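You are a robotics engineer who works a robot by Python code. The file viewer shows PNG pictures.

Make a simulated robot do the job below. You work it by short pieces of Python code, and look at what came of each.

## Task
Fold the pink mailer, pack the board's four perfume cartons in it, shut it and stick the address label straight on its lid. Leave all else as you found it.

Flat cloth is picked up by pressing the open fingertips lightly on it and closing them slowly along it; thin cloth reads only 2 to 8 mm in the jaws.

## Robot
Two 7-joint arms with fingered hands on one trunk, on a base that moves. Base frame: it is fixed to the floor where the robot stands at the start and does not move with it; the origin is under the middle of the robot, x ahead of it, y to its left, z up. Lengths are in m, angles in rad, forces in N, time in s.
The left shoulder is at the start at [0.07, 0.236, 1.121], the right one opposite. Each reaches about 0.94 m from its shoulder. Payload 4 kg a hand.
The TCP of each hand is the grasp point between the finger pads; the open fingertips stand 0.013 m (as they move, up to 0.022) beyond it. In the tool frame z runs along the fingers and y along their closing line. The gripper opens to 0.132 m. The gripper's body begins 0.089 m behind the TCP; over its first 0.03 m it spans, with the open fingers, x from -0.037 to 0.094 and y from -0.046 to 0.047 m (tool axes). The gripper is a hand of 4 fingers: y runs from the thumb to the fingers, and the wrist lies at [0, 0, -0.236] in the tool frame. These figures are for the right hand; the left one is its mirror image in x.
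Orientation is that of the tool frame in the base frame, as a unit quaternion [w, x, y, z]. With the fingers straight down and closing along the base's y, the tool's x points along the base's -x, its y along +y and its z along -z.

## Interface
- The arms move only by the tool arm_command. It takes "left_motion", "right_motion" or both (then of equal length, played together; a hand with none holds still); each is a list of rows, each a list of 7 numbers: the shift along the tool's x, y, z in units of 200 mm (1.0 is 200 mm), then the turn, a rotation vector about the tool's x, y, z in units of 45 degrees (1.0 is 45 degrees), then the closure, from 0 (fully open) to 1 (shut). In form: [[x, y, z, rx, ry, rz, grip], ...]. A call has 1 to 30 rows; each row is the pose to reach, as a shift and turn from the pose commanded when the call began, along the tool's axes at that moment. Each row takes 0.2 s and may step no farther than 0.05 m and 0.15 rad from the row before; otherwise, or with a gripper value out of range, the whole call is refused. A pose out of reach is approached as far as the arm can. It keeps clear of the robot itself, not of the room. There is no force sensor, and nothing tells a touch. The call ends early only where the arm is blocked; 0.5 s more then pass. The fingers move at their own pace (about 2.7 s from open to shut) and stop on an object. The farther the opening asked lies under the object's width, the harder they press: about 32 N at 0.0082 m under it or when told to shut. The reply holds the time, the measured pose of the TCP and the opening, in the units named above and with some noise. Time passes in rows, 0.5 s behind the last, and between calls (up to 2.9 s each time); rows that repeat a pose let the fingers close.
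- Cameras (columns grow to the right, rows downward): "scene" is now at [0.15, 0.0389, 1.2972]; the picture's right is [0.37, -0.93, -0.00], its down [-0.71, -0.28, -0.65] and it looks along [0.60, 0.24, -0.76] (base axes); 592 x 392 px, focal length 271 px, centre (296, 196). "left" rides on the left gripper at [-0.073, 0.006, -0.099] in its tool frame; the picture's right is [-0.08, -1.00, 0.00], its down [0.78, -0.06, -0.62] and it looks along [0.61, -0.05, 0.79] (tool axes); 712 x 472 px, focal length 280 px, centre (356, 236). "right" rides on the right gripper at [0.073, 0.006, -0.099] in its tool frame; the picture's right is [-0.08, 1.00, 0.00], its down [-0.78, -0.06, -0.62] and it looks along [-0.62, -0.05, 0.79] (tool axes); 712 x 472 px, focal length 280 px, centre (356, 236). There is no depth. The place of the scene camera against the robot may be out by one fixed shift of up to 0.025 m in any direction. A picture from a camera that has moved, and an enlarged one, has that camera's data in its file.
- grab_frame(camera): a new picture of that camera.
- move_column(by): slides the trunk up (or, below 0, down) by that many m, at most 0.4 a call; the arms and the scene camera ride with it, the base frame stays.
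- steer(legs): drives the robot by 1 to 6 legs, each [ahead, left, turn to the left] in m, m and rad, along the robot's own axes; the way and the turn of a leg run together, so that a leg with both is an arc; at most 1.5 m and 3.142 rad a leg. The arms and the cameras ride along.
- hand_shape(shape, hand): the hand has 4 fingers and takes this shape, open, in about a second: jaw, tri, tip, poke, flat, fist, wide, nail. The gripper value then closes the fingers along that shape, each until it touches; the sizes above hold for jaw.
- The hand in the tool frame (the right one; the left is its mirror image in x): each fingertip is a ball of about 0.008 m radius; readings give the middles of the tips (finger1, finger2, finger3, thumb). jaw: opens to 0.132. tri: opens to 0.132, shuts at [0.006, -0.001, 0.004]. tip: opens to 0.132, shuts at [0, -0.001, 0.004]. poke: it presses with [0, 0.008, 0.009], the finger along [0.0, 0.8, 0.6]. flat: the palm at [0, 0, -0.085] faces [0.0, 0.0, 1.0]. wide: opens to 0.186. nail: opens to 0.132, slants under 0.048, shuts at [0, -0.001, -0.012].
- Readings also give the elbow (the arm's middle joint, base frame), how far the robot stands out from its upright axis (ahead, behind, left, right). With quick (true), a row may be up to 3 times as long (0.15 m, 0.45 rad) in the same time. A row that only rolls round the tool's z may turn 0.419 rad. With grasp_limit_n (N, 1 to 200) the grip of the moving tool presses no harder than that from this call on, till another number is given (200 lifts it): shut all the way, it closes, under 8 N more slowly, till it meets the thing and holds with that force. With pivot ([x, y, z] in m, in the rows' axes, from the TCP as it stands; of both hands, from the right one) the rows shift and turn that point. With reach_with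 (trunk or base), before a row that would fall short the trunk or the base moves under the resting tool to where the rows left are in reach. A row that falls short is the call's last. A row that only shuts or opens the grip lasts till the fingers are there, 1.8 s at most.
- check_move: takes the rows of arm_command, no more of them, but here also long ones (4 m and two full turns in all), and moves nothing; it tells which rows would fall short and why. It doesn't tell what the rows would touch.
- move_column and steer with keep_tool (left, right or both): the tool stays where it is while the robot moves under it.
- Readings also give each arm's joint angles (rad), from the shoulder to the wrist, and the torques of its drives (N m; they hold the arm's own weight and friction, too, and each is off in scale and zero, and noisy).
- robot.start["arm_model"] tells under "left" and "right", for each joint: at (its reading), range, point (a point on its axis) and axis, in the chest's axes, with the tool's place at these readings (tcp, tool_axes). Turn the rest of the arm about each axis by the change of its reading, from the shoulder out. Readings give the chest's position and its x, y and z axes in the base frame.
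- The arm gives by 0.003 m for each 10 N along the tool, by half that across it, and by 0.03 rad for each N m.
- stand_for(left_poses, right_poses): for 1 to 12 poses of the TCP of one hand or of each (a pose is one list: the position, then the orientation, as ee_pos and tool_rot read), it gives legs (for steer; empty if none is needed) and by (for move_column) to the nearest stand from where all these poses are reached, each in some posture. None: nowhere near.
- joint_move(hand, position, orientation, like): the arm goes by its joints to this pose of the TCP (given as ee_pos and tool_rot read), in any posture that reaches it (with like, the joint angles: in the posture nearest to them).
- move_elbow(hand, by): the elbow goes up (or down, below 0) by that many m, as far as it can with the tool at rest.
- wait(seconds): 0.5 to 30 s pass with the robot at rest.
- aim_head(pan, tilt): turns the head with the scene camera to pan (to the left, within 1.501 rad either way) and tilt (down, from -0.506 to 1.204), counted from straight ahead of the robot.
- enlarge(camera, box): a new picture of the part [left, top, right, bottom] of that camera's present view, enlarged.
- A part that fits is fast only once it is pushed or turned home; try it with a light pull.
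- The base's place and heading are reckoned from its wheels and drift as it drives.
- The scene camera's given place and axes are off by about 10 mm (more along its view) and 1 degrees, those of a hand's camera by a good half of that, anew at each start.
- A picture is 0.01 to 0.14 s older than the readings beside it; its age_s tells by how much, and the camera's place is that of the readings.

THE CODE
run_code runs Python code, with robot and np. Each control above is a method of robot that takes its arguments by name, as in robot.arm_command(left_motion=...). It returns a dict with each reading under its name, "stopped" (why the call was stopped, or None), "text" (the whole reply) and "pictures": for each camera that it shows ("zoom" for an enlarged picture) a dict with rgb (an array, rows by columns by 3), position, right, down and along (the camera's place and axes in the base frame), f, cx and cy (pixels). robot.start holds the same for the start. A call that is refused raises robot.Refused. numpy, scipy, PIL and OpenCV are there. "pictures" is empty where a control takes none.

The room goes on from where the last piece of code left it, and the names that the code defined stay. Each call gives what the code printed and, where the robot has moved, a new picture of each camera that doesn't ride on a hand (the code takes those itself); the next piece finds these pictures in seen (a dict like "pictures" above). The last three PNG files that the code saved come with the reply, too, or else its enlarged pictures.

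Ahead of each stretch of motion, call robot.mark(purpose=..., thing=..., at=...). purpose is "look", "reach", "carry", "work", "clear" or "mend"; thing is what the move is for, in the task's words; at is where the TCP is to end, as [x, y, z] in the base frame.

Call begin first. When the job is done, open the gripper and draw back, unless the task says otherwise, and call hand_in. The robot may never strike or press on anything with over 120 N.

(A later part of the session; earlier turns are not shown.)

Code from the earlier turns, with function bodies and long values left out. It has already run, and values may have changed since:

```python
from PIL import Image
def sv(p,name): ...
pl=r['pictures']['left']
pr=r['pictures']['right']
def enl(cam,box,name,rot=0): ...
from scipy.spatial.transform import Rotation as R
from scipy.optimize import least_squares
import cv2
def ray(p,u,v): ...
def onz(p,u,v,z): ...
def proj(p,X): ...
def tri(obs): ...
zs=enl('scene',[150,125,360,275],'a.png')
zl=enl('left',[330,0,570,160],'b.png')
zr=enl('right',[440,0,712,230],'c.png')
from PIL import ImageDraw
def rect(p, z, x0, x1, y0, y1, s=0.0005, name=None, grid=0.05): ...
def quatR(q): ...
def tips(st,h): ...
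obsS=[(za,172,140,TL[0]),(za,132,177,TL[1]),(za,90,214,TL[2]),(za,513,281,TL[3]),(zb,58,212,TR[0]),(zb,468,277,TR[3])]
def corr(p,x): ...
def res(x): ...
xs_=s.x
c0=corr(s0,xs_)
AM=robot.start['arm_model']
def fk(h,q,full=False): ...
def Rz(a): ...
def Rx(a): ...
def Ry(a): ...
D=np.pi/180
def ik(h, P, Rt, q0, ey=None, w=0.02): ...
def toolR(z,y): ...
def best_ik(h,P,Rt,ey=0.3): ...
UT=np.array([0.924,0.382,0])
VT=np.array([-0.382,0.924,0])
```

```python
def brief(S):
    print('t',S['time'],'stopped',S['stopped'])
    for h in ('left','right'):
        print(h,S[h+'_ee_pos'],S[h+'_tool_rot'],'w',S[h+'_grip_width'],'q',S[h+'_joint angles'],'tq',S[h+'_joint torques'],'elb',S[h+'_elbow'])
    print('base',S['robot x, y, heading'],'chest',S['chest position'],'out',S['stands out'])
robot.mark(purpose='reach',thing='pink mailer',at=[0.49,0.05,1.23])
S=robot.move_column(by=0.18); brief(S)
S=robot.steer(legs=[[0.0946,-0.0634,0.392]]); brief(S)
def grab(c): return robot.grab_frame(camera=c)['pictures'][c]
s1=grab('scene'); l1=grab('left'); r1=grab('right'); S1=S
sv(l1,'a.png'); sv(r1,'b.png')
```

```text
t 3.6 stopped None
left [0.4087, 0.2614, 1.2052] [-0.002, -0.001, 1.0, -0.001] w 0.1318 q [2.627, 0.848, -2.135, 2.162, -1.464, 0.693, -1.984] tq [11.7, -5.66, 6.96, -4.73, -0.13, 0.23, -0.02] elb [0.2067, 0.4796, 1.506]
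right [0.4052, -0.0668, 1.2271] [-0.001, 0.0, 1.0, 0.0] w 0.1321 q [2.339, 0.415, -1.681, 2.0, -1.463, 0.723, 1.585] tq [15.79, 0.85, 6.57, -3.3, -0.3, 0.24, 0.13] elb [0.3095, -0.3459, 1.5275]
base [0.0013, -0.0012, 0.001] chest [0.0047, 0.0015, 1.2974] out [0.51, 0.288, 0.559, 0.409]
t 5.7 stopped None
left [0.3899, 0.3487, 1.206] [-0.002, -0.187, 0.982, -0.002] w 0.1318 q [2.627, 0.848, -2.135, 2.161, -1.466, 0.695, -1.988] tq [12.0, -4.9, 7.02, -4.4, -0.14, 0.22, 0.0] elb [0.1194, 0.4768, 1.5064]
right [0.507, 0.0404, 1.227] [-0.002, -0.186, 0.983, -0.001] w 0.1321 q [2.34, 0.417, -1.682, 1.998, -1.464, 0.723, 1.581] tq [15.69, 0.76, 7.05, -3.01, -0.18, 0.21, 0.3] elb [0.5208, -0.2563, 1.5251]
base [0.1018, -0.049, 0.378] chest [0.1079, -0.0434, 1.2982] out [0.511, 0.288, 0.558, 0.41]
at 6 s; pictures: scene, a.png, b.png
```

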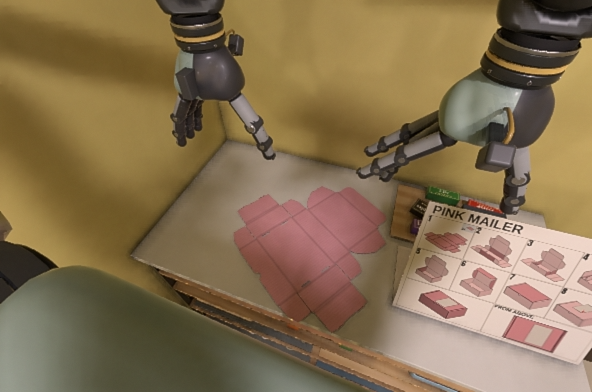

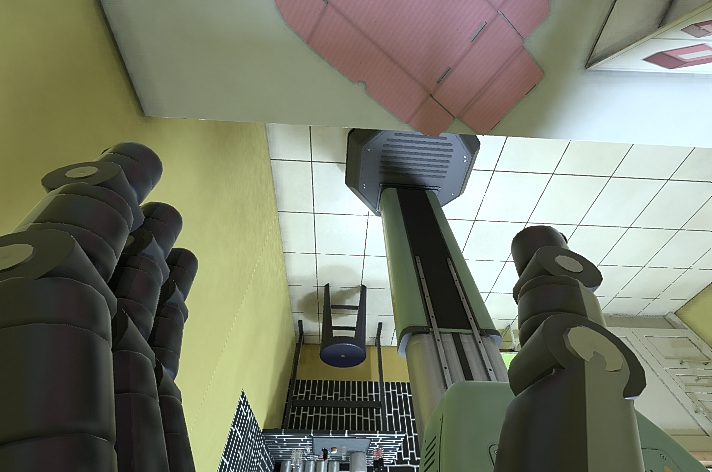

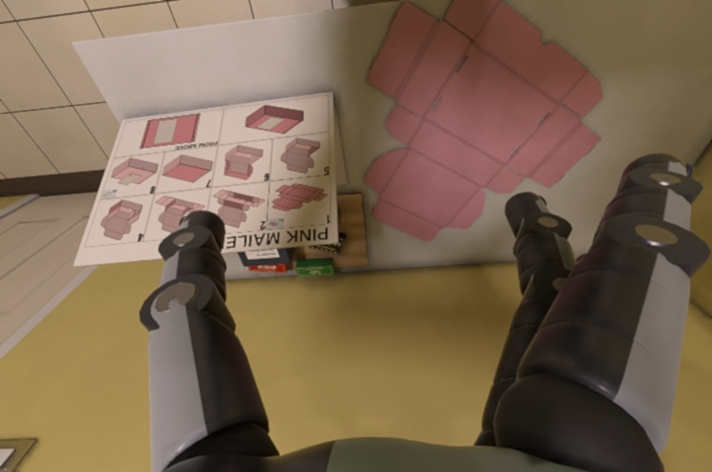

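```python
p=enl('scene',[490,205,592,370],'a.png')
p=enl('right',[225,195,375,290],'b.png',180)
p=enl('right',[85,100,235,250],'c.png',180)
```

```text
at 6 s; pictures: a.png, b.png, c.png
```

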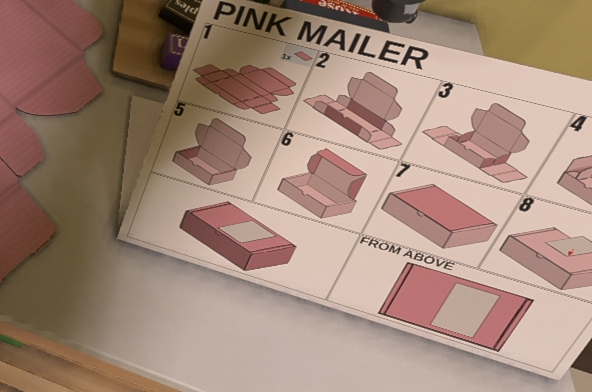

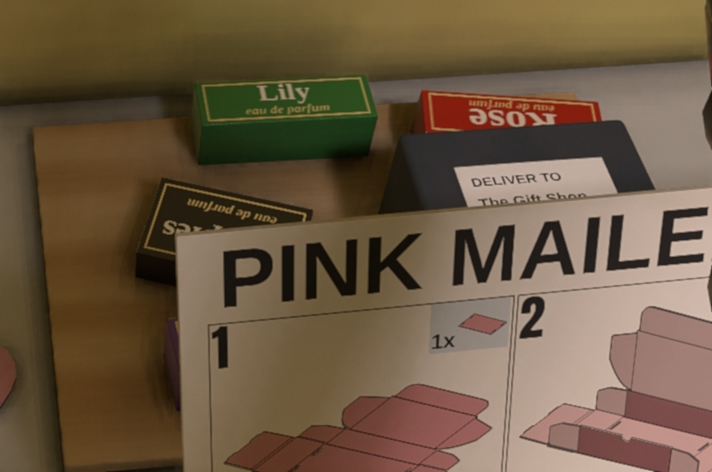

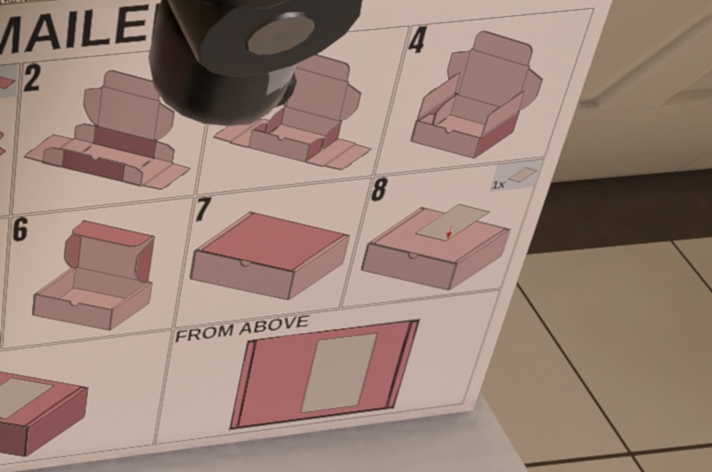

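```python
zs1=enl('scene',[225,180,395,335],'a.png')
zr1=enl('right',[360,0,620,245],'b.png')
zl1=enl('left',[290,0,560,145],'c.png')
```

```text
at 6 s; pictures: a.png, b.png, c.png
```

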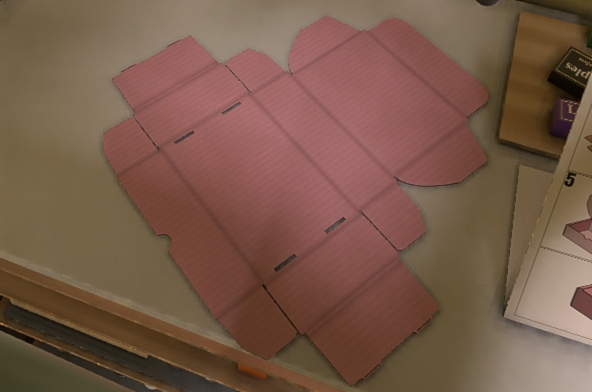

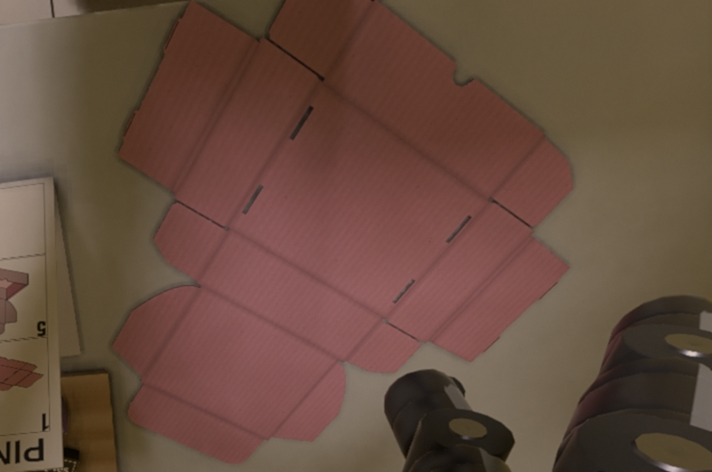

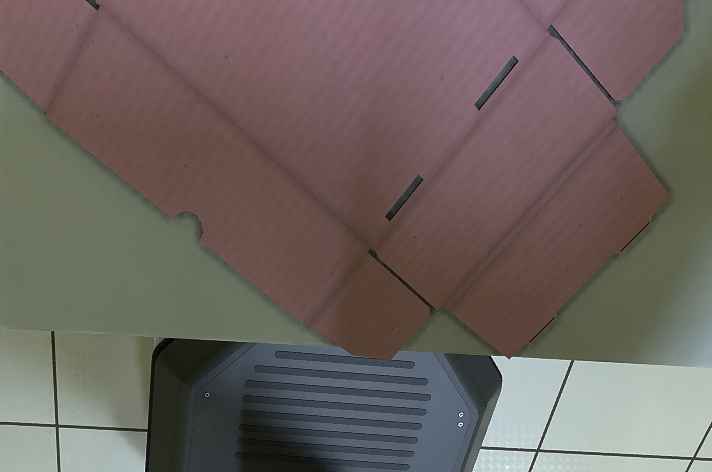

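```python
OBS={
'sFR':[('s',0,zs,338,271),('l',0,zl,214,178),('r',0,zr,429,214),('s',1,zs1,285,262),('r',1,zr1,301,123),('l',1,zl1,404,198)],
'sBR':[('s',0,zs,379,218),('s',1,zs1,335,225),('r',1,zr1,253,199),('l',1,zl1,496,83)],
'sFL':[('s',0,zs,175,187),('s',1,zs1,184,137),('r',1,zr1,459,229)],
'sBL':[('s',0,zs,221,143),('r',0,zr,636,348),('s',1,zs1,231,107),('r',1,zr1,404,291)],
'iFR':[('s',0,zs,454,363),('l',0,zl,508,346),('r',0,zr,234,144),('s',1,zs1,352,386),('r',1,zr1,191,1),('l',1,zl1,510,357)],
'iBR':[('s',0,zs,516,259),('r',0,zr,173,343),('s',1,zs1,440,305),('r',1,zr1,118,154),('l',1,zl1,671,197)],
'iFL':[('s',0,zs,63,154),('s',1,zs1,112,79),('r',1,zr1,570,267)],
'iBL':[('s',0,zs,147,86),('s',1,zs1,191,36),('r',1,zr1,473,362)],
'cFR':[('s',0,zs,323,301),('l',0,zl,195,281),('r',0,zr,452,153),('s',1,zs1,264,285),('r',1,zr1,323,79),('l',1,zl1,371,251)],
'cFL':[('s',0,zs,148,206),('s',1,zs1,159,149),('r',1,zr1,492,201),('l',1,zl1,99,8)],
'cBR':[('s',0,zs,403,198),('s',1,zs1,362,210),('r',1,zr1,227,229),('l',1,zl1,550,29)],
'cBL':[('s',0,zs,237,123),('r',0,zr,606,390),('s',1,zs1,249,92),('r',1,zr1,387,322)],
'fR':[('s',0,zs,512,117),('s',1,zs1,488,161),('r',1,zr1,111,346)],
'hR':[('s',0,zs,428,155),('s',1,zs1,396,178),('r',1,zr1,199,286)],
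'wFR':[('s',0,zs,280,351),('l',0,zl,150,428),('r',0,zr,521,25),('l',1,zl1,310,326)],
}
names=list(OBS)
def unpack(x): return dict(s=x[0:6],l=x[6:12],r=x[12:18]),x[18:21],x[21],x[22:].reshape(-1,2)
def rres(p,u,v,X,sig):
    o,d=ray(p,u,v); e=X-o; return list((e-d*(e@d))/sig)
def resB(x):
    C,od,zt,XY=unpack(x); r=[]
    for i,n in enumerate(names):
        X1=np.r_[XY[i],zt]; X0=Rz(od[2])@X1+[od[0],od[1],0]
        for c,k,p,u,v in OBS[n]: r+=rres(corr(p,C[c]),u,v,X1 if k else X0,0.001)
    for p,u,v,X in obsS[:6]: r+=rres(corr(p,C['s']),u,v,X,0.0015)
    return np.r_[r,C['s'][:3]/0.02,C['s'][3:]/0.015,C['l'][:3]/0.004,C['l'][3:]/0.008,C['r'][:3]/0.004,C['r'][3:]/0.008,od/[0.01,0.01,0.02]]
x0=np.r_[xs_,np.zeros(15),0.76,np.concatenate([onz(corr(OBS[n][0][2],xs_),*OBS[n][0][3:],0.76)[:2] for n in names])]
sB=least_squares(resB,x0); CC,od,zt,XY=unpack(sB.x)
print(CC,od,zt,np.sqrt(np.mean(sB.fun**2)))
cov=np.linalg.inv(sB.jac.T@sB.jac); print('sd z',np.sqrt(cov[21,21]))
P_=dict(zip(names,XY))
c=np.mean([P_[k] for k in ('sFR','sBR','sFL','sBL')],0)
ex=sum(P_[a]-P_[b] for a,b in (('sFR','sFL'),('sBR','sBL'),('iFR','iFL'),('iBR','iBL'))); ex/=np.linalg.norm(ex); ey=np.array([-ex[1],ex[0]])
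print(c,np.degrees(np.arctan2(ey[1],ey[0])))
for n in names: print(n,np.array([(P_[n]-c)@ex,(P_[n]-c)@ey]))
for cam,p,uvs in (('l',l1,[(146,116),(300,124),(500,136),(700,146)]),('r',r1,[(73,42),(300,13)])):
    print([onz(corr(p,CC[cam]),u,v,zt-0.002) for u,v in uvs])
```

```text
{'s': array([ 0.0136,  0.0159, -0.0301,  0.0027, -0.013 ,  0.0081]), 'l': array([-0.0043, -0.0038,  0.013 ,  0.0146,  0.003 ,  0.0024]), 'r': array([-0.0026, -0.0037, -0.0039, -0.0194, -0.0013, -0.0072])} [-0.0027  0.0031  0.0036] 0.7483069856180645 0.8147766067866404
sd z 0.002630345808002194
[0.504  0.3078] -9.679126358456458
sFR [ 0.1031 -0.0365]
sBR [0.103  0.0363]
sFL [-0.1027 -0.0368]
sBL [-0.1034  0.037 ]
iFR [ 0.2419 -0.063 ]
iBR [0.241  0.0634]
iFL [-0.2405 -0.0636]
iBL [-0.2412  0.0636]
cFR [ 0.1086 -0.071 ]
cFL [-0.1082 -0.0709]
cBR [0.1089 0.0718]
cBL [-0.1101  0.0716]
fR [0.1538 0.2394]
hR [0.102  0.1346]
wFR [ 0.1074 -0.1318]
[array([0.1557, 0.6662, 0.7463]), array([0.2662, 0.406 , 0.7463]), array([0.414 , 0.0502, 0.7463]), array([ 0.5732, -0.3228,  0.7463])]
[array([ 0.6199, -0.4385,  0.7463]), array([ 0.4655, -0.0734,  0.7463])]
at 6 s; pictures: none, as the robot has not moved
```

```python
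def circ(d,p,X,r,col):
    o=np.array(p['position']); v=X-o; L=np.linalg.norm(v); v/=L
    a=np.cross(v,[0.3,0.5,0.8]);a/=np.linalg.norm(a);b=np.cross(v,a)
    rr=r*np.sqrt(1-(r/L)**2); cc=X-v*r*r/L
    pts=proj(p,np.array([cc+rr*(np.cos(t)*a+np.sin(t)*b) for t in np.linspace(0,2*np.pi,40)]))
    d.line([tuple(q) for q in pts],fill=col)
def tipview(cam,h,S,boxes,name):
    ims=[]
    for b in boxes:
        p=robot.enlarge(camera=cam,box=b)['pictures']['zoom']
        im=Image.fromarray(np.clip((p['rgb']/255.)**0.6*255,0,255).astype(np.uint8)); d=ImageDraw.Draw(im)
        for X in tips(S,h):
            circ(d,p,X,0.008,(255,0,0)); circ(d,corr(p,CC[cam[0]]),X,0.008,(0,255,0))
        ims.append(np.array(im))
    Image.fromarray(np.hstack(ims)).save(name)
tipview('left','left',S,[[60,130,270,290],[470,200,620,300]],'a.png')
tipview('right','right',S,[[130,190,280,290],[490,140,700,280]],'b.png')
```

```text
at 6 s; pictures: a.png, b.png
```

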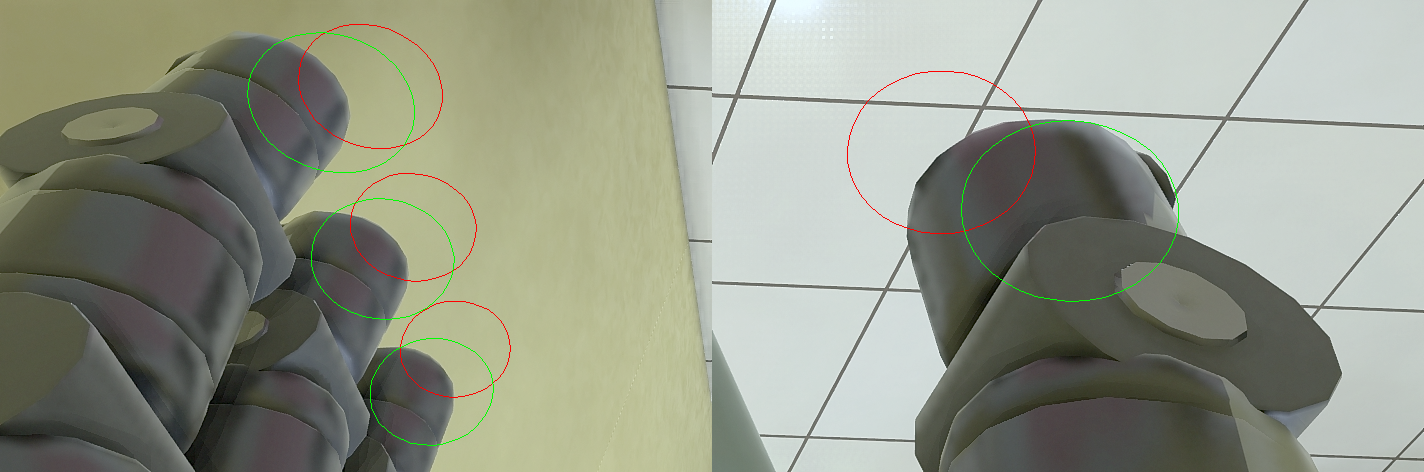

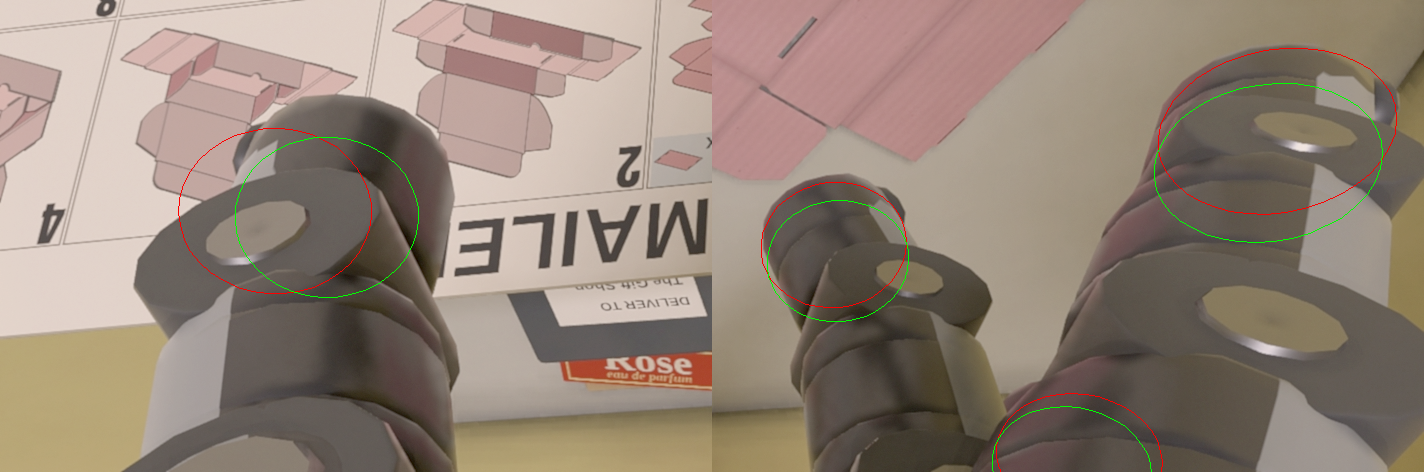

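```python
def E(cam,b): return robot.enlarge(camera=cam,box=b)['pictures']['zoom']
TL1=tips(S,'left');TR1=tips(S,'right')
# average the fingertip readings
a1=E('left',[60,130,270,290]);a2=E('left',[470,200,620,300]);b1=E('right',[130,190,280,290]);b2=E('right',[490,140,700,280])
obsT=[('l',a1,267,103,TL1[0]),('l',a1,338,272,TL1[1]),('l',a1,392,402,TL1[2]),('l',a2,322,222,TL1[3]),('r',b1,350,185,TR1[3]),('r',b2,120,236,TR1[1]),('r',b2,565,128,TR1[0])]
def resB2(x):
    C,od,zt,XY=unpack(x); r=list(resB(x))
    for c,p,u,v,X in obsT: r+=rres(corr(p,C[c]),u,v,X,0.0012)
    return np.array(r)
sB=least_squares(resB2,sB.x); CC,od,zt,XY=unpack(sB.x)
print(CC,od,zt,np.sqrt(np.mean(sB.fun**2)),sB.fun[-21:])
cov=np.linalg.inv(sB.jac.T@sB.jac); print('sd z',np.sqrt(cov[21,21]))
P_=dict(zip(names,XY))
c=np.mean([P_[k] for k in ('sFR','sBR','sFL','sBL')],0)
ex=sum(P_[a]-P_[b] for a,b in (('sFR','sFL'),('sBR','sBL'),('iFR','iFL'),('iBR','iBL'))); ex/=np.linalg.norm(ex); ey=np.array([-ex[1],ex[0]])
print(c,np.degrees(np.arctan2(ey[1],ey[0])))
for n in names: print(n,np.array([(P_[n]-c)@ex,(P_[n]-c)@ey]))
ed=[]
for cam,p,uvs in (('l',l1,[(146,116),(300,124),(500,136),(700,146)]),('r',r1,[(73,42),(300,13)])):
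    ed+=[onz(corr(p,CC[cam]),u,v,zt-0.002) for u,v in uvs]
ed=np.array(ed); print(ed); pf=np.polyfit(ed[:,1],ed[:,0],1); print(np.degrees(np.arctan(-pf[0])),pf)
def rectF(p,O,Rm,x0,x1,y0,y1,z=0,s=0.0005,name=None,grid=0.05,gamma=1):
    # box-frame view: X right, Y up
    W=int(round((x1-x0)/s));H=int(round((y1-y0)/s))
    xs=x0+(np.arange(W)+.5)*s; ys=y1-(np.arange(H)+.5)*s
    X=np.stack([np.tile(xs,H),np.repeat(ys,W),np.full(H*W,z)],1)@Rm.T+O
    uv=proj(p,X).reshape(H,W,2).astype(np.float32)-0.5
    im=cv2.remap(np.clip((p['rgb']/255.)**gamma*255,0,255).astype(np.uint8),uv[...,0],uv[...,1],cv2.INTER_CUBIC)
    im=Image.fromarray(im); d=ImageDraw.Draw(im)
    for y in np.arange(np.ceil(y0/grid)*grid,y1,grid):
        d.text((2,(y1-y)/s),'%.3f'%y,fill=(255,255,0))
        for x in np.arange(np.ceil(x0/grid)*grid,x1,grid):
            u,v=(x-x0)/s,(y1-y)/s; d.line([u-3,v,u+3,v],fill=(0,255,255)); d.line([u,v-3,u,v+3],fill=(0,255,255))
    for x in np.arange(np.ceil(x0/grid)*grid,x1,grid): d.text(((x-x0)/s,2),'%.3f'%x,fill=(255,255,0))
    if name: im.save(name)
    return im
BO=np.r_[c,zt]; BR=np.array([[ex[0],ey[0],0],[ex[1],ey[1],0],[0,0,1]])
rectF(corr(zs1,CC['s']),BO,BR,-0.27,0.27,-0.15,0.35,name='a.png',gamma=0.8);
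```

```text
{'s': array([ 0.0125,  0.0153, -0.0303,  0.002 , -0.0087,  0.0059]), 'l': array([-0.0006, -0.0048,  0.0158,  0.0156,  0.0037,  0.0017]), 'r': array([-0.0031, -0.0005, -0.0044, -0.0166, -0.0039, -0.0105])} [-0.0037  0.0025  0.0046] 0.7494790031905149 0.8266756743657417 [-0.0737 -1.1592 -0.5855  0.5559 -0.0579 -0.5762  0.1734 -0.2862 -0.3176
  0.2944 -0.4067  0.3501  0.0776 -0.5253  0.3044  0.0222  0.8312  0.7291
  0.9958  0.0104  0.1496]
sd z 0.0014481826580439025
[0.5052 0.3051] -9.647017013321593
sFR [ 0.1027 -0.0364]
sBR [0.1026 0.0361]
sFL [-0.1023 -0.0368]
sBL [-0.103   0.0371]
iFR [ 0.2409 -0.0629]
iBR [0.2403 0.0634]
iFL [-0.2393 -0.0634]
iBL [-0.24    0.0635]
cFR [ 0.1082 -0.0707]
cFL [-0.1076 -0.0708]
cBR [0.1085 0.0716]
cBL [-0.1096  0.0715]
fR [0.1535 0.2396]
hR [0.1016 0.1346]
wFR [ 0.107  -0.1311]
[[ 0.1589  0.6601  0.7475]
 [ 0.2688  0.4019  0.7475]
 [ 0.4158  0.049   0.7475]
 [ 0.5741 -0.3211  0.7475]
 [ 0.6228 -0.4433  0.7475]
 [ 0.4672 -0.0762  0.7475]]
22.82314162790651 [-0.4208  0.4369]
at 6 s; pictures: a.png
```

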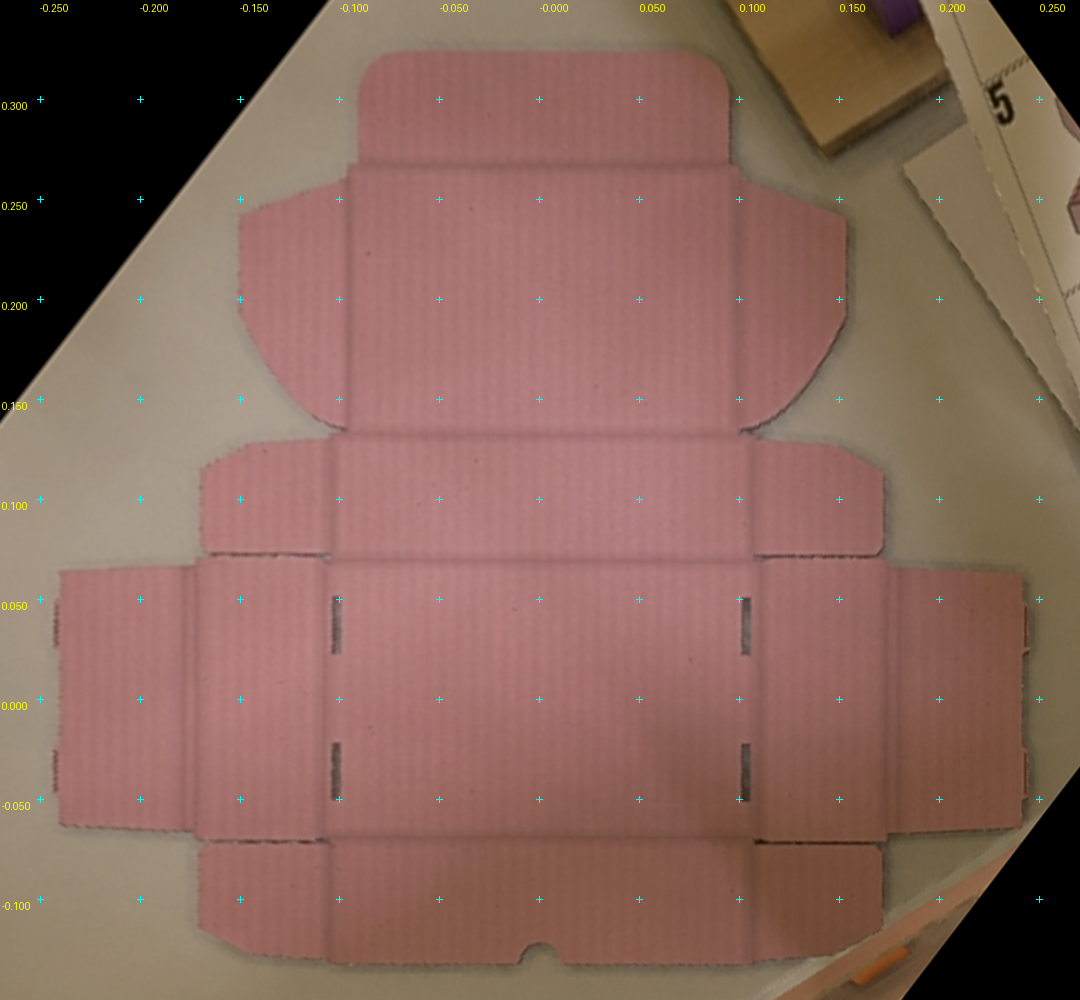

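```python
TA=22.8*D
U=np.array([np.cos(TA),np.sin(TA),0]);V=np.array([-np.sin(TA),np.cos(TA),0]);Z=np.array([0,0,1.])
def frameR(a): return np.c_[[np.sin(a),-np.cos(a),0],[np.cos(a),np.sin(a),0],[0,0,1]]
def q4(Rm): x,y,z,w=R.from_matrix(Rm).as_quat(); return [float(w),float(x),float(y),float(z)]
def meas(h): return np.array(S[h+'_ee_pos']),quatR(S[h+'_tool_rot']).as_matrix()
CMD={}; G={'left':0.0,'right':0.0}
def sync(h): CMD[h]=meas(h)
sync('left');sync('right')
def gw(w): return float(np.clip(1-w/0.132,0,1))
def ang(Ra,Rb): return np.linalg.norm(R.from_matrix(Ra.T@Rb).as_rotvec())
def lerp(a,b,t):
    return (a[0]+(b[0]-a[0])*t,a[1]@R.from_rotvec(R.from_matrix(a[1].T@b[1]).as_rotvec()*t).as_matrix(),a[2]+(b[2]-a[2])*t)
def path(h,wps,step=0.035,rstep=0.13,start=None):
    cur=start or (CMD[h][0],CMD[h][1],G[h]); out=[]
    for w in wps:
        P=cur[0] if w[0] is None else np.array(w[0],float); Rm=cur[1] if (len(w)<2 or w[1] is None) else w[1]
        g=cur[2] if (len(w)<3 or w[2] is None) else w[2]; s_=w[3] if len(w)>3 else step
        n=max(1,int(np.ceil(max(np.linalg.norm(P-cur[0])/s_,ang(cur[1],Rm)/rstep,abs(g-cur[2])/0.09)-1e-6)))
        out+=[lerp(cur,(P,Rm,g),(i+1)/n) for i in range(n)]; cur=(P,Rm,g)
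    return out
def rows(h,ps):
    P0,R0=CMD[h]
    return [[*map(float,R0.T@(P-P0)/0.2),*map(float,R.from_matrix(R0.T@Rm).as_rotvec()/(np.pi/4)),float(np.clip(g,0,1))] for P,Rm,g in ps]
def chk(left=None,right=None):
    kw={}
    n=max(len(left or []),len(right or []))
    for h,ps in (('left',left),('right',right)):
        if ps:
            ps=ps+[ps[-1]]*(n-len(ps))
            if n>30: ps=[ps[i] for i in np.linspace(0,n-1,30).round().astype(int)]
            kw[h+'_motion']=rows(h,ps)
    t=robot.check_move(**kw)['text']; print(t[:600]); return t
def run(left=None,right=None,quiet=False,**k):
    global S
    n=max(len(left or []),len(right or [])); PS={}
    for h,ps in (('left',left),('right',right)):
        if ps: PS[h]=ps+[ps[-1]]*(n-len(ps))
    for i in range(0,n,30):
        S=robot.arm_command(**{h+'_motion':rows(h,ps[i:i+30]) for h,ps in PS.items()},**k)
        for h,ps in PS.items():
            e=ps[i:i+30][-1]; CMD[h]=(e[0],e[1]); G[h]=e[2]
        if S['stopped']:
            print('STOPPED',S['stopped']); print(S['text'][:500])
            for h in PS: sync(h)
            break
    if not quiet: stat()
    return S['stopped'] is None
def B(x,y,z): return BO+BR@np.array([x,y,z],float)
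def toB(P): return (np.array(P)-BO)@BR
def stat():
    print('t',S['time'],'chest',S['chest position'])
    for h in ('left','right'):
        P,Rm=meas(h)
        print(h,'box',toB(P),'err(box)mm',np.round((P-CMD[h][0])@BR*1000,1),'rot',np.round(R.from_matrix(Rm@CMD[h][1].T).as_rotvec()@BR,3),'w',S[h+'_grip_width'],'elb uvz',np.round([np.dot(S[h+'_elbow'],a) for a in (U,V,Z)],3))
        print('   q',S[h+'_joint angles'],'tq',S[h+'_joint torques'])
def chest():
    return np.array(S['chest position']),np.array(S['chest axes']).T
def ikw(h,P,Rm,q0=None,ey=None):
    c,A=chest()
    if q0 is None: q,ep,er,pts=best_ik(h,A.T@(P-c),A.T@Rm,ey or 0.3)
    else: q,ep,er,pts=ik(h,A.T@(P-c),A.T@Rm,np.array(q0),ey)
    return q,ep,er,pts@A.T+c
def uvz(P): P=np.array(P); return np.round(np.stack([P@U,P@V,P@Z],-1),3)
ZT=0.7495
BO2=0.515*U+0.085*V+ZT*Z; BR2=frameR(TA)
RLf=BR2@toolR((0,1,-1),(0,1,1))
PLf=BO2+BR2@np.array([-0.06,-0.16,0.10])
q,ep,er,pts=ikw('left',PLf,RLf,[-0.6,0.3,-0.6,2.2,0.8,-0.6,-0.2],0.33); print(q,ep,er,uvz(pts[3]))
qL=q; q0=np.array(S['left_joint angles']); c_,A_=chest()
for t in np.linspace(0,1,9):
    P,Rt,pts,_=fk('left',q0+(q-q0)*t,True); print(round(t,2),'tcp',uvz(A_@P+c_),'elb',uvz(A_@pts[3]+c_),'wr',uvz(A_@pts[5]+c_))
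RH=BR@toolR((0,0,-1),(-1,0,0))
pr_=path('right',[(B(0.135,0,0.06),RH,0)])
chk(right=pr_)
```

```text
[-1.1123  0.3529 -0.2681  2.4936  0.4516 -0.5493  0.0182] 1.3854079034227101e-05 3.965663609455509e-05 [-0.124  0.27   1.126]
0.0 tcp [0.49  0.17  1.208] elb [0.298 0.391 1.507] wr [0.491 0.17  1.444]
0.12 tcp [0.479 0.055 1.106] elb [0.387 0.371 1.438] wr [0.51  0.097 1.336]
0.25 tcp [ 0.411 -0.075  1.048] elb [0.438 0.352 1.329] wr [0.485 0.035 1.243]
0.38 tcp [ 0.339 -0.188  1.066] elb [0.436 0.334 1.203] wr [ 0.438 -0.008  1.183]
0.5 tcp [ 0.328 -0.253  1.132] elb [0.375 0.319 1.086] wr [ 0.396 -0.027  1.148]
0.62 tcp [ 0.394 -0.248  1.169] elb [0.264 0.305 1.005] wr [ 0.365 -0.018  1.12 ]
0.75 tcp [ 0.477 -0.168  1.112] elb [0.124 0.293 0.981] wr [0.333 0.017 1.081]
0.88 tcp [ 0.481 -0.027  0.976] elb [-0.016  0.281  1.023] wr [0.277 0.075 1.038]
1.0 tcp [0.355 0.145 0.85 ] elb [-0.124  0.27   1.126] wr [0.188 0.145 1.017]
every row is in reach
right fingertips at the last pose, as now bent (base frame): [[0.476, 0.276, 0.823], [0.494, 0.244, 0.806], [0.522, 0.269, 0.823], [0.469, 0.096, 0.806]]
at 6 s; pictures: scene
```

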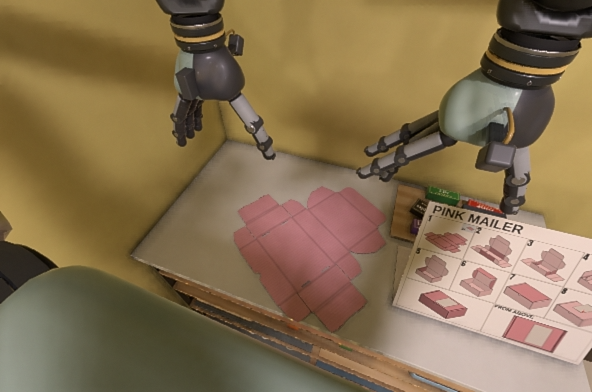

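```python
def fam(h,P,Rm,n=14,dz=0):
    c,A=chest(); c=c+[0,0,dz]; Pc=A.T@(P-c); Rc=A.T@Rm; rg=np.array(AM[h]['range']); out=[]
    for j7 in np.linspace(-2.8,2.8,n+1):
        for q0 in ([0.3,0.3,-0.2,1.4,0,-1],[1.7,0.4,-2.0,1.6,-1,0]):
            def f(q):
                p,r=fk(h,np.r_[q,j7]); return [*(p-Pc)*10,*R.from_matrix(r@Rc.T).as_rotvec()*2]
            s=least_squares(f,q0,bounds=(rg[:6,0],rg[:6,1]),max_nfev=30)
            if s.cost<1e-6:
                q=np.r_[s.x,j7]
                if not any(np.abs(q-o[0]).max()<0.05 for o in out): out.append((q,uvz(A@fk(h,q,True)[2][3]+c)))
    return out
def tilted(az,t):
    # fingers point toward azimuth az (deg, from +X of box) and t deg off vertical; thumb below
    d=np.array([np.cos(az*D),np.sin(az*D),0]); return toolR(d*np.sin(t*D)-Z*np.cos(t*D),d*np.cos(t*D)+Z*np.sin(t*D))
def B2(x,y,z): return BO2+BR2@np.array([x,y,z],float)
for n,P,Rm in [('front',B2(-0.04,-0.115,0.02),tilted(45,50)),('front end',B2(-0.04,-0.04,0.08),tilted(45,50)),('flap',B2(-0.13,0.21,0.035),tilted(0,38)),('side',B2(-0.215,0,0.035),tilted(0,38)),('roll hi',B2(-0.16,0,0.13),tilted(0,0)),('roll',B2(-0.105,0,0.03),tilted(0,0))]:
    print(n)
    for q,e in fam('left',P,BR2@Rm): print('  ',np.round(q,2),e)
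```

```text
front
   [-0.57 -0.06  0.61  2.01 -1.33 -0.41  0.  ] [-0.013  0.153  0.993]
   [-0.79  0.88 -0.16  2.09 -0.25 -0.12  0.4 ] [0.023 0.419 1.118]
   [ 1.    1.17 -2.54  2.07  0.73 -0.2   0.8 ] [0.274 0.462 1.195]
front end
   [-0.5   0.31  0.36  2.12 -1.14 -0.4   0.4 ] [0.025 0.269 0.997]
   [-0.21  1.32 -0.75  2.17 -0.   -0.21  0.8 ] [0.161 0.482 1.188]
flap
   [ 1.01  0.18  0.85  0.27  0.73 -1.5  -2.8 ] [0.454 0.229 1.137]
   [ 0.85  0.09  0.81  0.6   0.3  -1.68 -2.4 ] [0.429 0.199 1.089]
   [ 0.82  0.1   0.89  0.62 -0.17 -1.69 -2.  ] [0.421 0.204 1.079]
   [ 0.85  0.2   0.91  0.44 -0.61 -1.61 -1.6 ] [0.421 0.239 1.091]
   [ 1.21  0.45 -2.12  0.38 -0.67  1.11  0.4 ] [0.455 0.273 1.17 ]
   [ 1.29  0.55 -2.32  0.61 -0.23  1.07  0.8 ] [0.448 0.307 1.192]
   [ 1.3   0.54 -2.55  0.61  0.23  1.07  1.2 ] [0.447 0.307 1.191]
side
   [ 0.59  1.17 -1.02  1.3  -1.11  0.44  0.  ] [0.264 0.459 1.175]
   [ 1.43  1.19 -2.3   1.43 -0.47  0.68  0.4 ] [0.308 0.462 1.257]
roll hi
roll
   [-0.04  0.17 -0.12  1.89  0.6  -1.87 -2.  ] [0.172 0.208 0.955]
   [-0.06 -0.05  0.19  1.91 -0.14 -1.84 -1.6 ] [0.165 0.139 0.95 ]
   [ 0.07 -0.26  0.53  1.86 -0.9  -1.91 -1.2 ] [0.204 0.075 0.962]
   [ 0.95  0.93 -1.4   1.8  -1.3  -0.43  0.8 ] [0.351 0.408 1.167]
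at 6 s; pictures: none, as the robot has not moved
```

```python
cl1=corr(l1,CC['l']);cr1=corr(r1,CC['r']);cs1=corr(s1,CC['s'])
print('wall/floor',[uvz(onz(cl1,u,v,0)) for u,v in ((265,124),(273,180),(285,270),(295,335))])
print('table left edge',[uvz(onz(cl1,u,v,0.748)) for u,v in ((146,116),(100,3))], [uvz(onz(cs1,u,v,0.748)) for u,v in ((131,256),(226,140),(350,170),(543,215))])
print('card BL',[uvz(tri([(cs1,392,306),(cr1,332,92),(cl1,587,68)])[0])], 'TL',tri([(cs1,430,201),(cr1,338,245)]),uvz(tri([(cs1,430,201),(cr1,338,245)])[0]))
print('card BR',uvz(onz(cr1,121,119,0.75)))
```

```text
wall/floor [array([0.178, 0.549, 0.   ]), array([-0.094,  0.547,  0.   ]), array([-0.723,  0.548,  0.   ]), array([-1.441,  0.539,  0.   ])]
table left edge [array([0.402, 0.547, 0.748]), array([0.562, 0.551, 0.748])] [array([0.4  , 0.545, 0.748]), array([0.99 , 0.554, 0.748]), array([0.988, 0.005, 0.748]), array([ 0.993, -0.648,  0.748])]
card BL [array([ 0.52 , -0.217,  0.751])] TL (array([0.6933, 0.0645, 1.0217]), [0.0021, 0.0021]) [ 0.664 -0.209  1.022]
card BR [ 0.53  -0.644  0.75 ]
at 6 s; pictures: none, as the robot has not moved
```

```python
robot.mark(purpose='reach',thing='pink mailer',at=list(B(0.135,0,0.012)))
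S=robot.steer(legs=[[0.015,-0.042,0.015]]); brief(S)
sync('left');sync('right')
pr_=path('right',[(B(0.135,0,0.10),RH,0,0.045),(B(0.135,0,0.035),RH,0,0.025)])
run(right=pr_)
r2=grab('right'); sv(r2,'a.png'); S2=S
rectF(corr(r2,CC['r']),BO,BR,-0.15,0.27,-0.1,0.33,name='b.png',gamma=0.8);
```

```text
t 7.2 stopped None
left [0.4137, 0.3157, 1.2066] [-0.002, -0.194, 0.981, 0.0] w 0.1318 q [2.628, 0.848, -2.133, 2.162, -1.466, 0.695, -1.986] tq [11.65, -4.56, 6.84, -4.37, -0.13, 0.06, 0.0] elb [0.1428, 0.4422, 1.5071]
right [0.5367, 0.0103, 1.2262] [-0.002, -0.195, 0.981, 0.001] w 0.1321 q [2.339, 0.417, -1.681, 1.998, -1.464, 0.723, 1.581] tq [15.47, -0.59, 6.36, -3.09, -0.04, 0.14, 0.21] elb [0.5526, -0.2814, 1.5243]
base [0.1324, -0.0795, 0.39] chest [0.1394, -0.0796, 1.2985] out [0.511, 0.288, 0.555, 0.413]
t 10.8 chest [0.1378, -0.075, 1.2976]
left box [ 0.0011 -0.0952  0.4579] err(box)mm [-3.8 -3.2  0.8] rot [ 0.001 -0.002  0.002] w 0.1318 elb uvz [0.301 0.354 1.509]
   q [2.63, 0.846, -2.135, 2.164, -1.463, 0.695, -1.983] tq [11.58, -5.44, 6.99, -4.6, -0.06, 0.1, -0.02]
right box [ 0.1347 -0.0013  0.037 ] err(box)mm [-0.3 -1.3  2. ] rot [ 0.002 -0.004 -0.006] w 0.1321 elb uvz [ 0.495 -0.268  1.255]
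   q [1.482, -0.201, -2.143, 1.422, -1.012, -0.01, 2.21] tq [19.11, -0.94, 6.7, 0.79, -0.23, 0.02, 0.33]
at 11 s; pictures: scene, a.png, b.png
```

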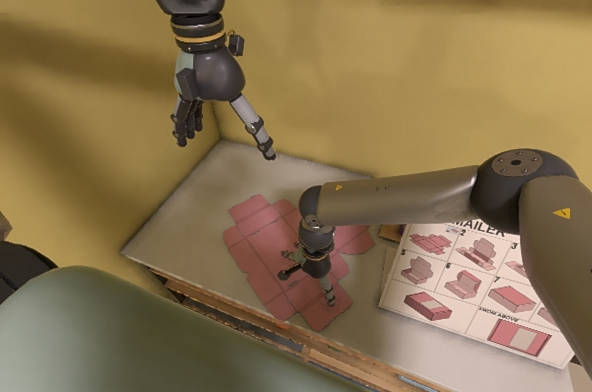

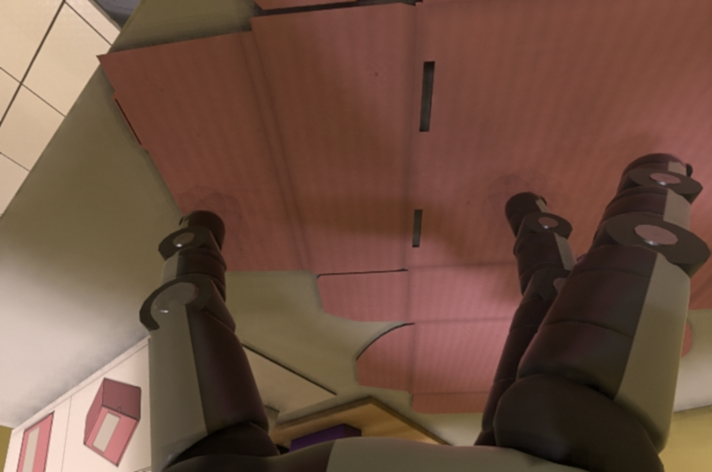

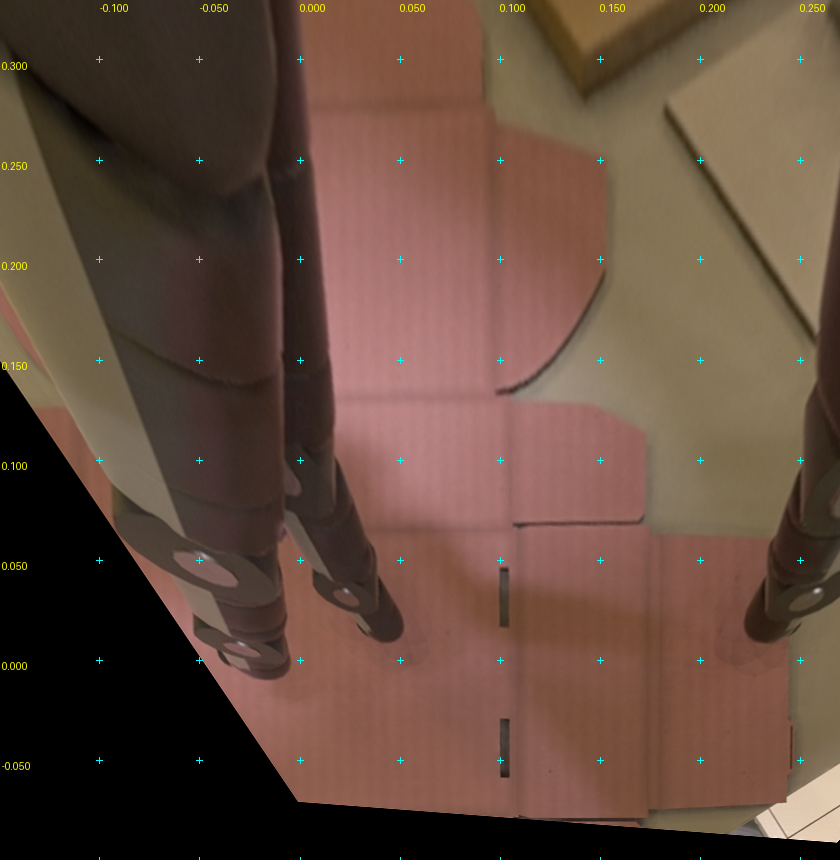

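```python
def mir(poly): return [(-x,y) for x,y in poly]
earF=[(0.106,-0.072),(0.168,-0.072),(0.171,-0.075),(0.171,-0.114),(0.146,-0.127),(0.106,-0.1305)]
earB=[(x,-y) for x,y in earF]
flap=[(0.0975,0.135),(0.104,0.1355),(0.112,0.1385),(0.121,0.145),(0.132,0.157),(0.143,0.174),(0.152,0.192),(0.152,0.241),(0.0975,0.2605)]
inner=[(0.178,-0.0665),(0.2405,-0.0635),(0.2405,-0.05),(0.243,-0.048),(0.243,-0.026),(0.2405,-0.024),(0.2405,0.024),(0.243,0.026),(0.243,0.048),(0.2405,0.05),(0.2405,0.0635),(0.178,0.0665)]
outer=[(0.109,-0.0705),(0.172,-0.0705),(0.172,0.0705),(0.109,0.0705)]
spine=[(0.172,-0.0665),(0.178,-0.0665),(0.178,0.0665),(0.172,0.0665)]
PAN={'base':(None,None,None,[(-0.109,-0.0695),(0.109,-0.0695),(0.109,0.0695),(-0.109,0.0695)]),
'front':('base',(0,-0.0695),(-1,0),[(-0.106,-0.0695),(-0.106,-0.132),(-0.011,-0.132),(-0.008,-0.124),(0,-0.121),(0.008,-0.124),(0.011,-0.132),(0.106,-0.132),(0.106,-0.0695)]),
'back':('base',(0,0.0695),(1,0),[(-0.106,0.0695),(-0.106,0.1325),(0.106,0.1325),(0.106,0.0695)]),
'lid':('back',(0,0.1325),(1,0),[(-0.0975,0.1325),(-0.0975,0.266),(0.0975,0.266),(0.0975,0.1325)]),
'tuck':('lid',(0,0.266),(1,0),[(-0.093,0.266),(-0.093,0.303),(-0.087,0.318),(-0.072,0.324),(0.072,0.324),(0.087,0.318),(0.093,0.303),(0.093,0.266)])}
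for sd,sg in (('R',1),('L',-1)):
    m=(lambda p:p) if sg>0 else mir
    PAN['eF'+sd]=('front',(sg*0.106,0),(0,-sg),m(earF)); PAN['eB'+sd]=('back',(sg*0.106,0),(0,-sg),m(earB))
    PAN['f'+sd]=('lid',(sg*0.0975,0),(0,-sg),m(flap))
    PAN['o'+sd]=('base',(sg*0.109,0),(0,-sg),m(outer)); PAN['s'+sd]=('o'+sd,(sg*0.172,0),(0,-sg),m(spine)); PAN['i'+sd]=('s'+sd,(sg*0.178,0),(0,-sg),m(inner))
SLOTS=[[(sx*0.1004,sy*0.0222),(sx*0.1048,sy*0.0222),(sx*0.1048,sy*0.051),(sx*0.1004,sy*0.051)] for sx in (1,-1) for sy in (1,-1)]
def panT(n,A):
    par,pt,ax,_=PAN[n]
    if par is None: return np.eye(3),np.zeros(3)
    Rp,tp=panT(par,A); Ri=R.from_rotvec(np.r_[ax,0]*A.get(n,0)*D).as_matrix(); p=np.r_[pt,0.]
    return Rp@Ri,Rp@(p-Ri@p)+tp
def panP(n,A,xy,h=0):
    Rm,t=panT(n,A); xy=np.atleast_2d(xy); return np.c_[xy,np.full(len(xy),h)]@Rm.T+t
def cam(p,c): return corr(p,CC[c[0]])
def overlay(p,A,name=None,O=None,Rm=None,gamma=0.75,sc=1,only=None):
    O=BO if O is None else O; Rm=BR if Rm is None else Rm
    im=Image.fromarray(np.clip((p['rgb']/255.)**gamma*255,0,255).astype(np.uint8))
    if sc!=1: im=im.resize((int(im.width*sc),int(im.height*sc)),Image.BICUBIC)
    d=ImageDraw.Draw(im)
    for n,poly in [(n,v[3]) for n,v in PAN.items()]+[('base',s) for s in SLOTS]:
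        if only and n not in only: continue
        X=panP(n,A,poly+poly[:1])@Rm.T+O
        for a,b in zip(X[:-1],X[1:]):
            Q=np.linspace(a,b,8); Q=Q[(Q-p['position'])@np.array(p['along'])>0.02]
            if len(Q)>1: d.line([tuple(q*sc) for q in proj(p,Q)],fill=(0,255,0))
    if name: im.save(name)
    return im
za2=E('right',[80,0,460,290]);zb2=E('right',[290,190,530,430])
Image.fromarray(np.clip((za2['rgb']/255.)**.7*255,0,255).astype(np.uint8)).save('a.png')
Image.fromarray(np.clip((zb2['rgb']/255.)**.7*255,0,255).astype(np.uint8)).save('b.png')
```

```text
at 11 s; pictures: a.png, b.png
```

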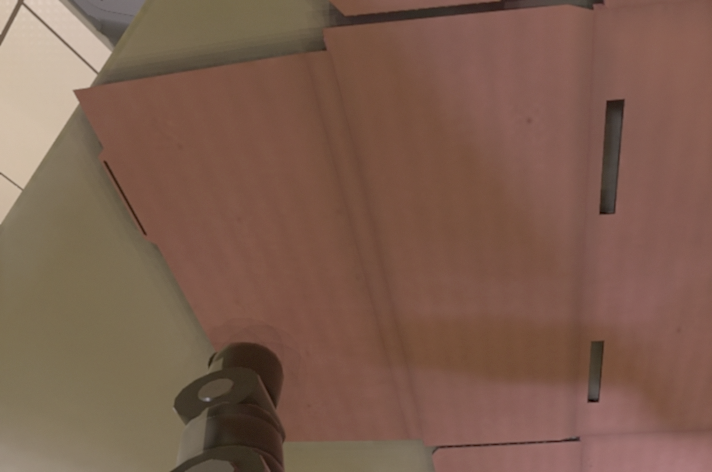

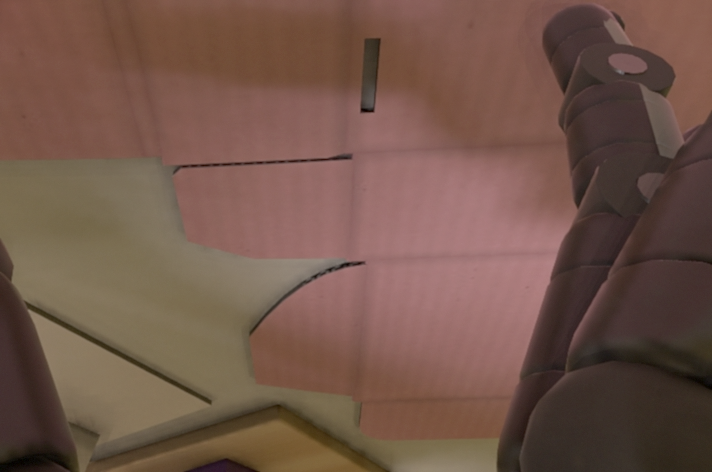

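```python
OB2=[('sFR',za2,611,160),('iFR',za2,74,90),('sBR',za2,596,373),('sBR',zb2,370,77),('cBR',zb2,352,156),('hR',zb2,364,263),('fR',zb2,257,384)]
def resB3(x):
    C,od,zt,XY=unpack(x[:-3]); r=list(resB2(x[:-3])); o2=x[-3:]
    for n,p,u,v in OB2:
        X=np.r_[XY[names.index(n)],zt]; X=Rz(o2[2])@(X-BO)+BO+[o2[0],o2[1],0]
        r+=rres(corr(p,C['r']),u,v,X,0.0005)
    return np.r_[r,o2/0.01]
sB3=least_squares(resB3,np.r_[sB.x,0,0,0]); CC,od,zt,XY=unpack(sB3.x[:-3]); o2=sB3.x[-3:]
print(CC,zt,o2,sB3.fun[-24:])
P_=dict(zip(names,XY))
c=np.mean([P_[k] for k in ('sFR','sBR','sFL','sBL')],0)
ex=sum(P_[a]-P_[b] for a,b in (('sFR','sFL'),('sBR','sBL'),('iFR','iFL'),('iBR','iBL'))); ex/=np.linalg.norm(ex); ey=np.array([-ex[1],ex[0]])
print(c,np.degrees(np.arctan2(ey[1],ey[0])))
for n in names: print(n,np.array([(P_[n]-c)@ex,(P_[n]-c)@ey]))
BOn=np.r_[c+o2[:2],zt]; BRn=frameR(np.arctan2(ey[1],ey[0])+o2[2])
overlay(cam(r2,'r'),{},'a.png',BOn,BRn,sc=1.6);
print(uvz(onz(cam(za2,'r'),145,2,zt-0.002)),uvz(onz(cam(za2,'r'),0,224,zt-0.002)),uvz(BOn))
```

```text
{'s': array([ 0.0139,  0.012 , -0.0298, -0.0055, -0.0131,  0.0114]), 'l': array([ 0.0003, -0.0054,  0.0163,  0.005 , -0.0007,  0.0037]), 'r': array([-0.0032,  0.0009, -0.0026, -0.0033, -0.0002, -0.0065])} 0.7531532813429342 [-0.0032  0.0031  0.0068] [ 0.3113  0.9026  0.2303  0.8876 -0.982   0.6937 -0.2645  0.5442 -0.1684
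 -0.1802  0.9074 -0.075   0.4199 -0.5899  0.4331 -0.0802 -0.7019 -0.1051
 -1.0776 -0.0962 -2.3493 -0.3249  0.3142  0.683 ]
[0.499  0.3033] -9.700513536338118
sFR [ 0.1019 -0.036 ]
sBR [0.1023 0.036 ]
sFL [-0.1022 -0.0365]
sBL [-0.1021  0.0366]
iFR [ 0.2384 -0.0627]
iBR [0.2384 0.0625]
iFL [-0.2384 -0.0629]
iBL [-0.2379  0.0626]
cFR [ 0.1069 -0.07  ]
cFL [-0.1074 -0.07  ]
cBR [0.1073 0.0704]
cBL [-0.1084  0.0706]
fR [0.1524 0.237 ]
hR [0.1005 0.1329]
wFR [ 0.1055 -0.1299]
[ 0.397 -0.047  0.751] [ 0.397 -0.133  0.751] [0.576 0.09  0.753]
at 11 s; pictures: a.png
```

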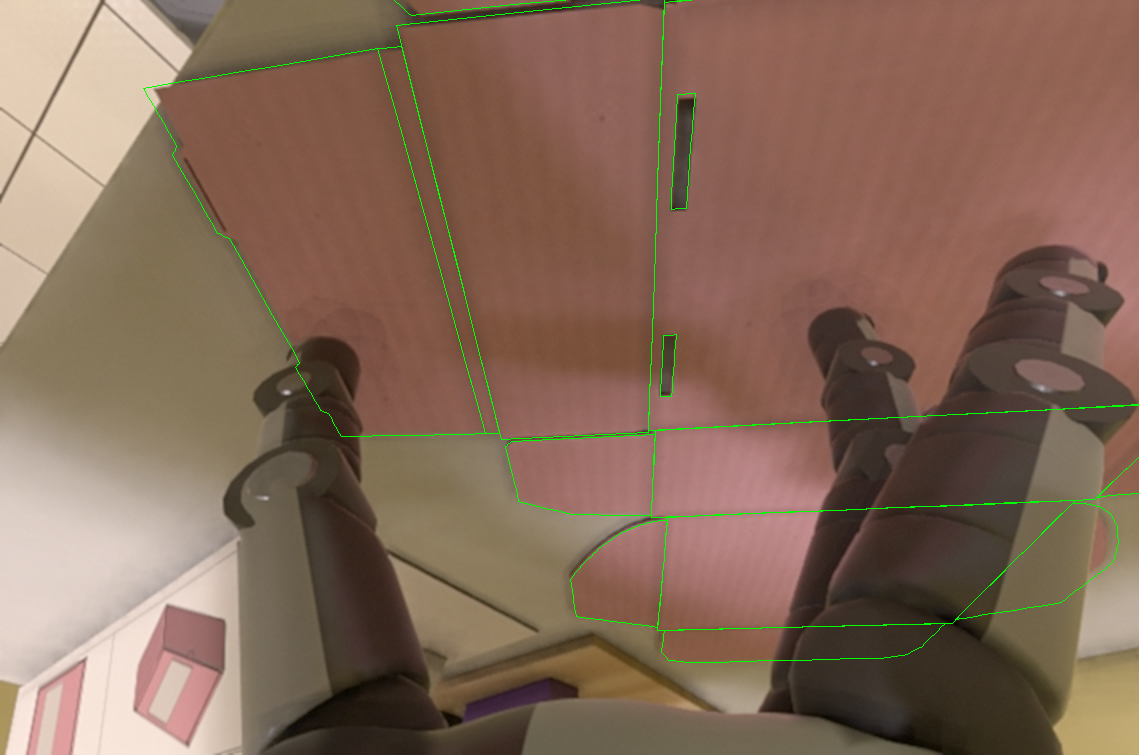

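```python
BO=BOn.copy();BR=BRn.copy(); sync('right'); sync('left')
RH=BR@toolR((0,0,-1),(-1,0,0))
print(S['right_fingertips'])
run(right=path('right',[(B(0.135,0.002,0.018),RH,0,0.012),(B(0.135,0.002,0.0105),RH,0,0.004)]))
print(S['right_fingertips'])
sv(grab('right'),'a.png')
```

```text
[[0.0224, 0.1022, -0.0117], [0.0002, 0.0741, 0.005], [-0.0231, 0.1034, -0.012], [0.0001, -0.076, 0.0044]]
t 11.9 chest [0.1357, -0.0754, 1.3002]
left box [ 0.0006 -0.0856  0.4546] err(box)mm [0.3 0.  0.4] rot [0.002 0.001 0.   ] w 0.1318 elb uvz [0.303 0.355 1.511]
   q [2.628, 0.848, -2.135, 2.166, -1.461, 0.693, -1.981] tq [10.72, -4.65, 6.68, -4.7, 0.03, 0.0, 0.04]
right box [0.136  0.0024 0.0109] err(box)mm [1.  0.4 0.4] rot [0.004 0.    0.006] w 0.1321 elb uvz [ 0.489 -0.275  1.217]
   q [1.361, -0.178, -2.07, 1.354, -1.079, -0.113, 2.107] tq [16.68, -2.52, 6.77, 1.0, 0.05, 0.05, 0.2]
[[0.0224, 0.1022, -0.0117], [0.0002, 0.0741, 0.005], [-0.0231, 0.1034, -0.012], [0.0004, -0.0758, 0.0033]]
at 12 s; pictures: scene, a.png
```

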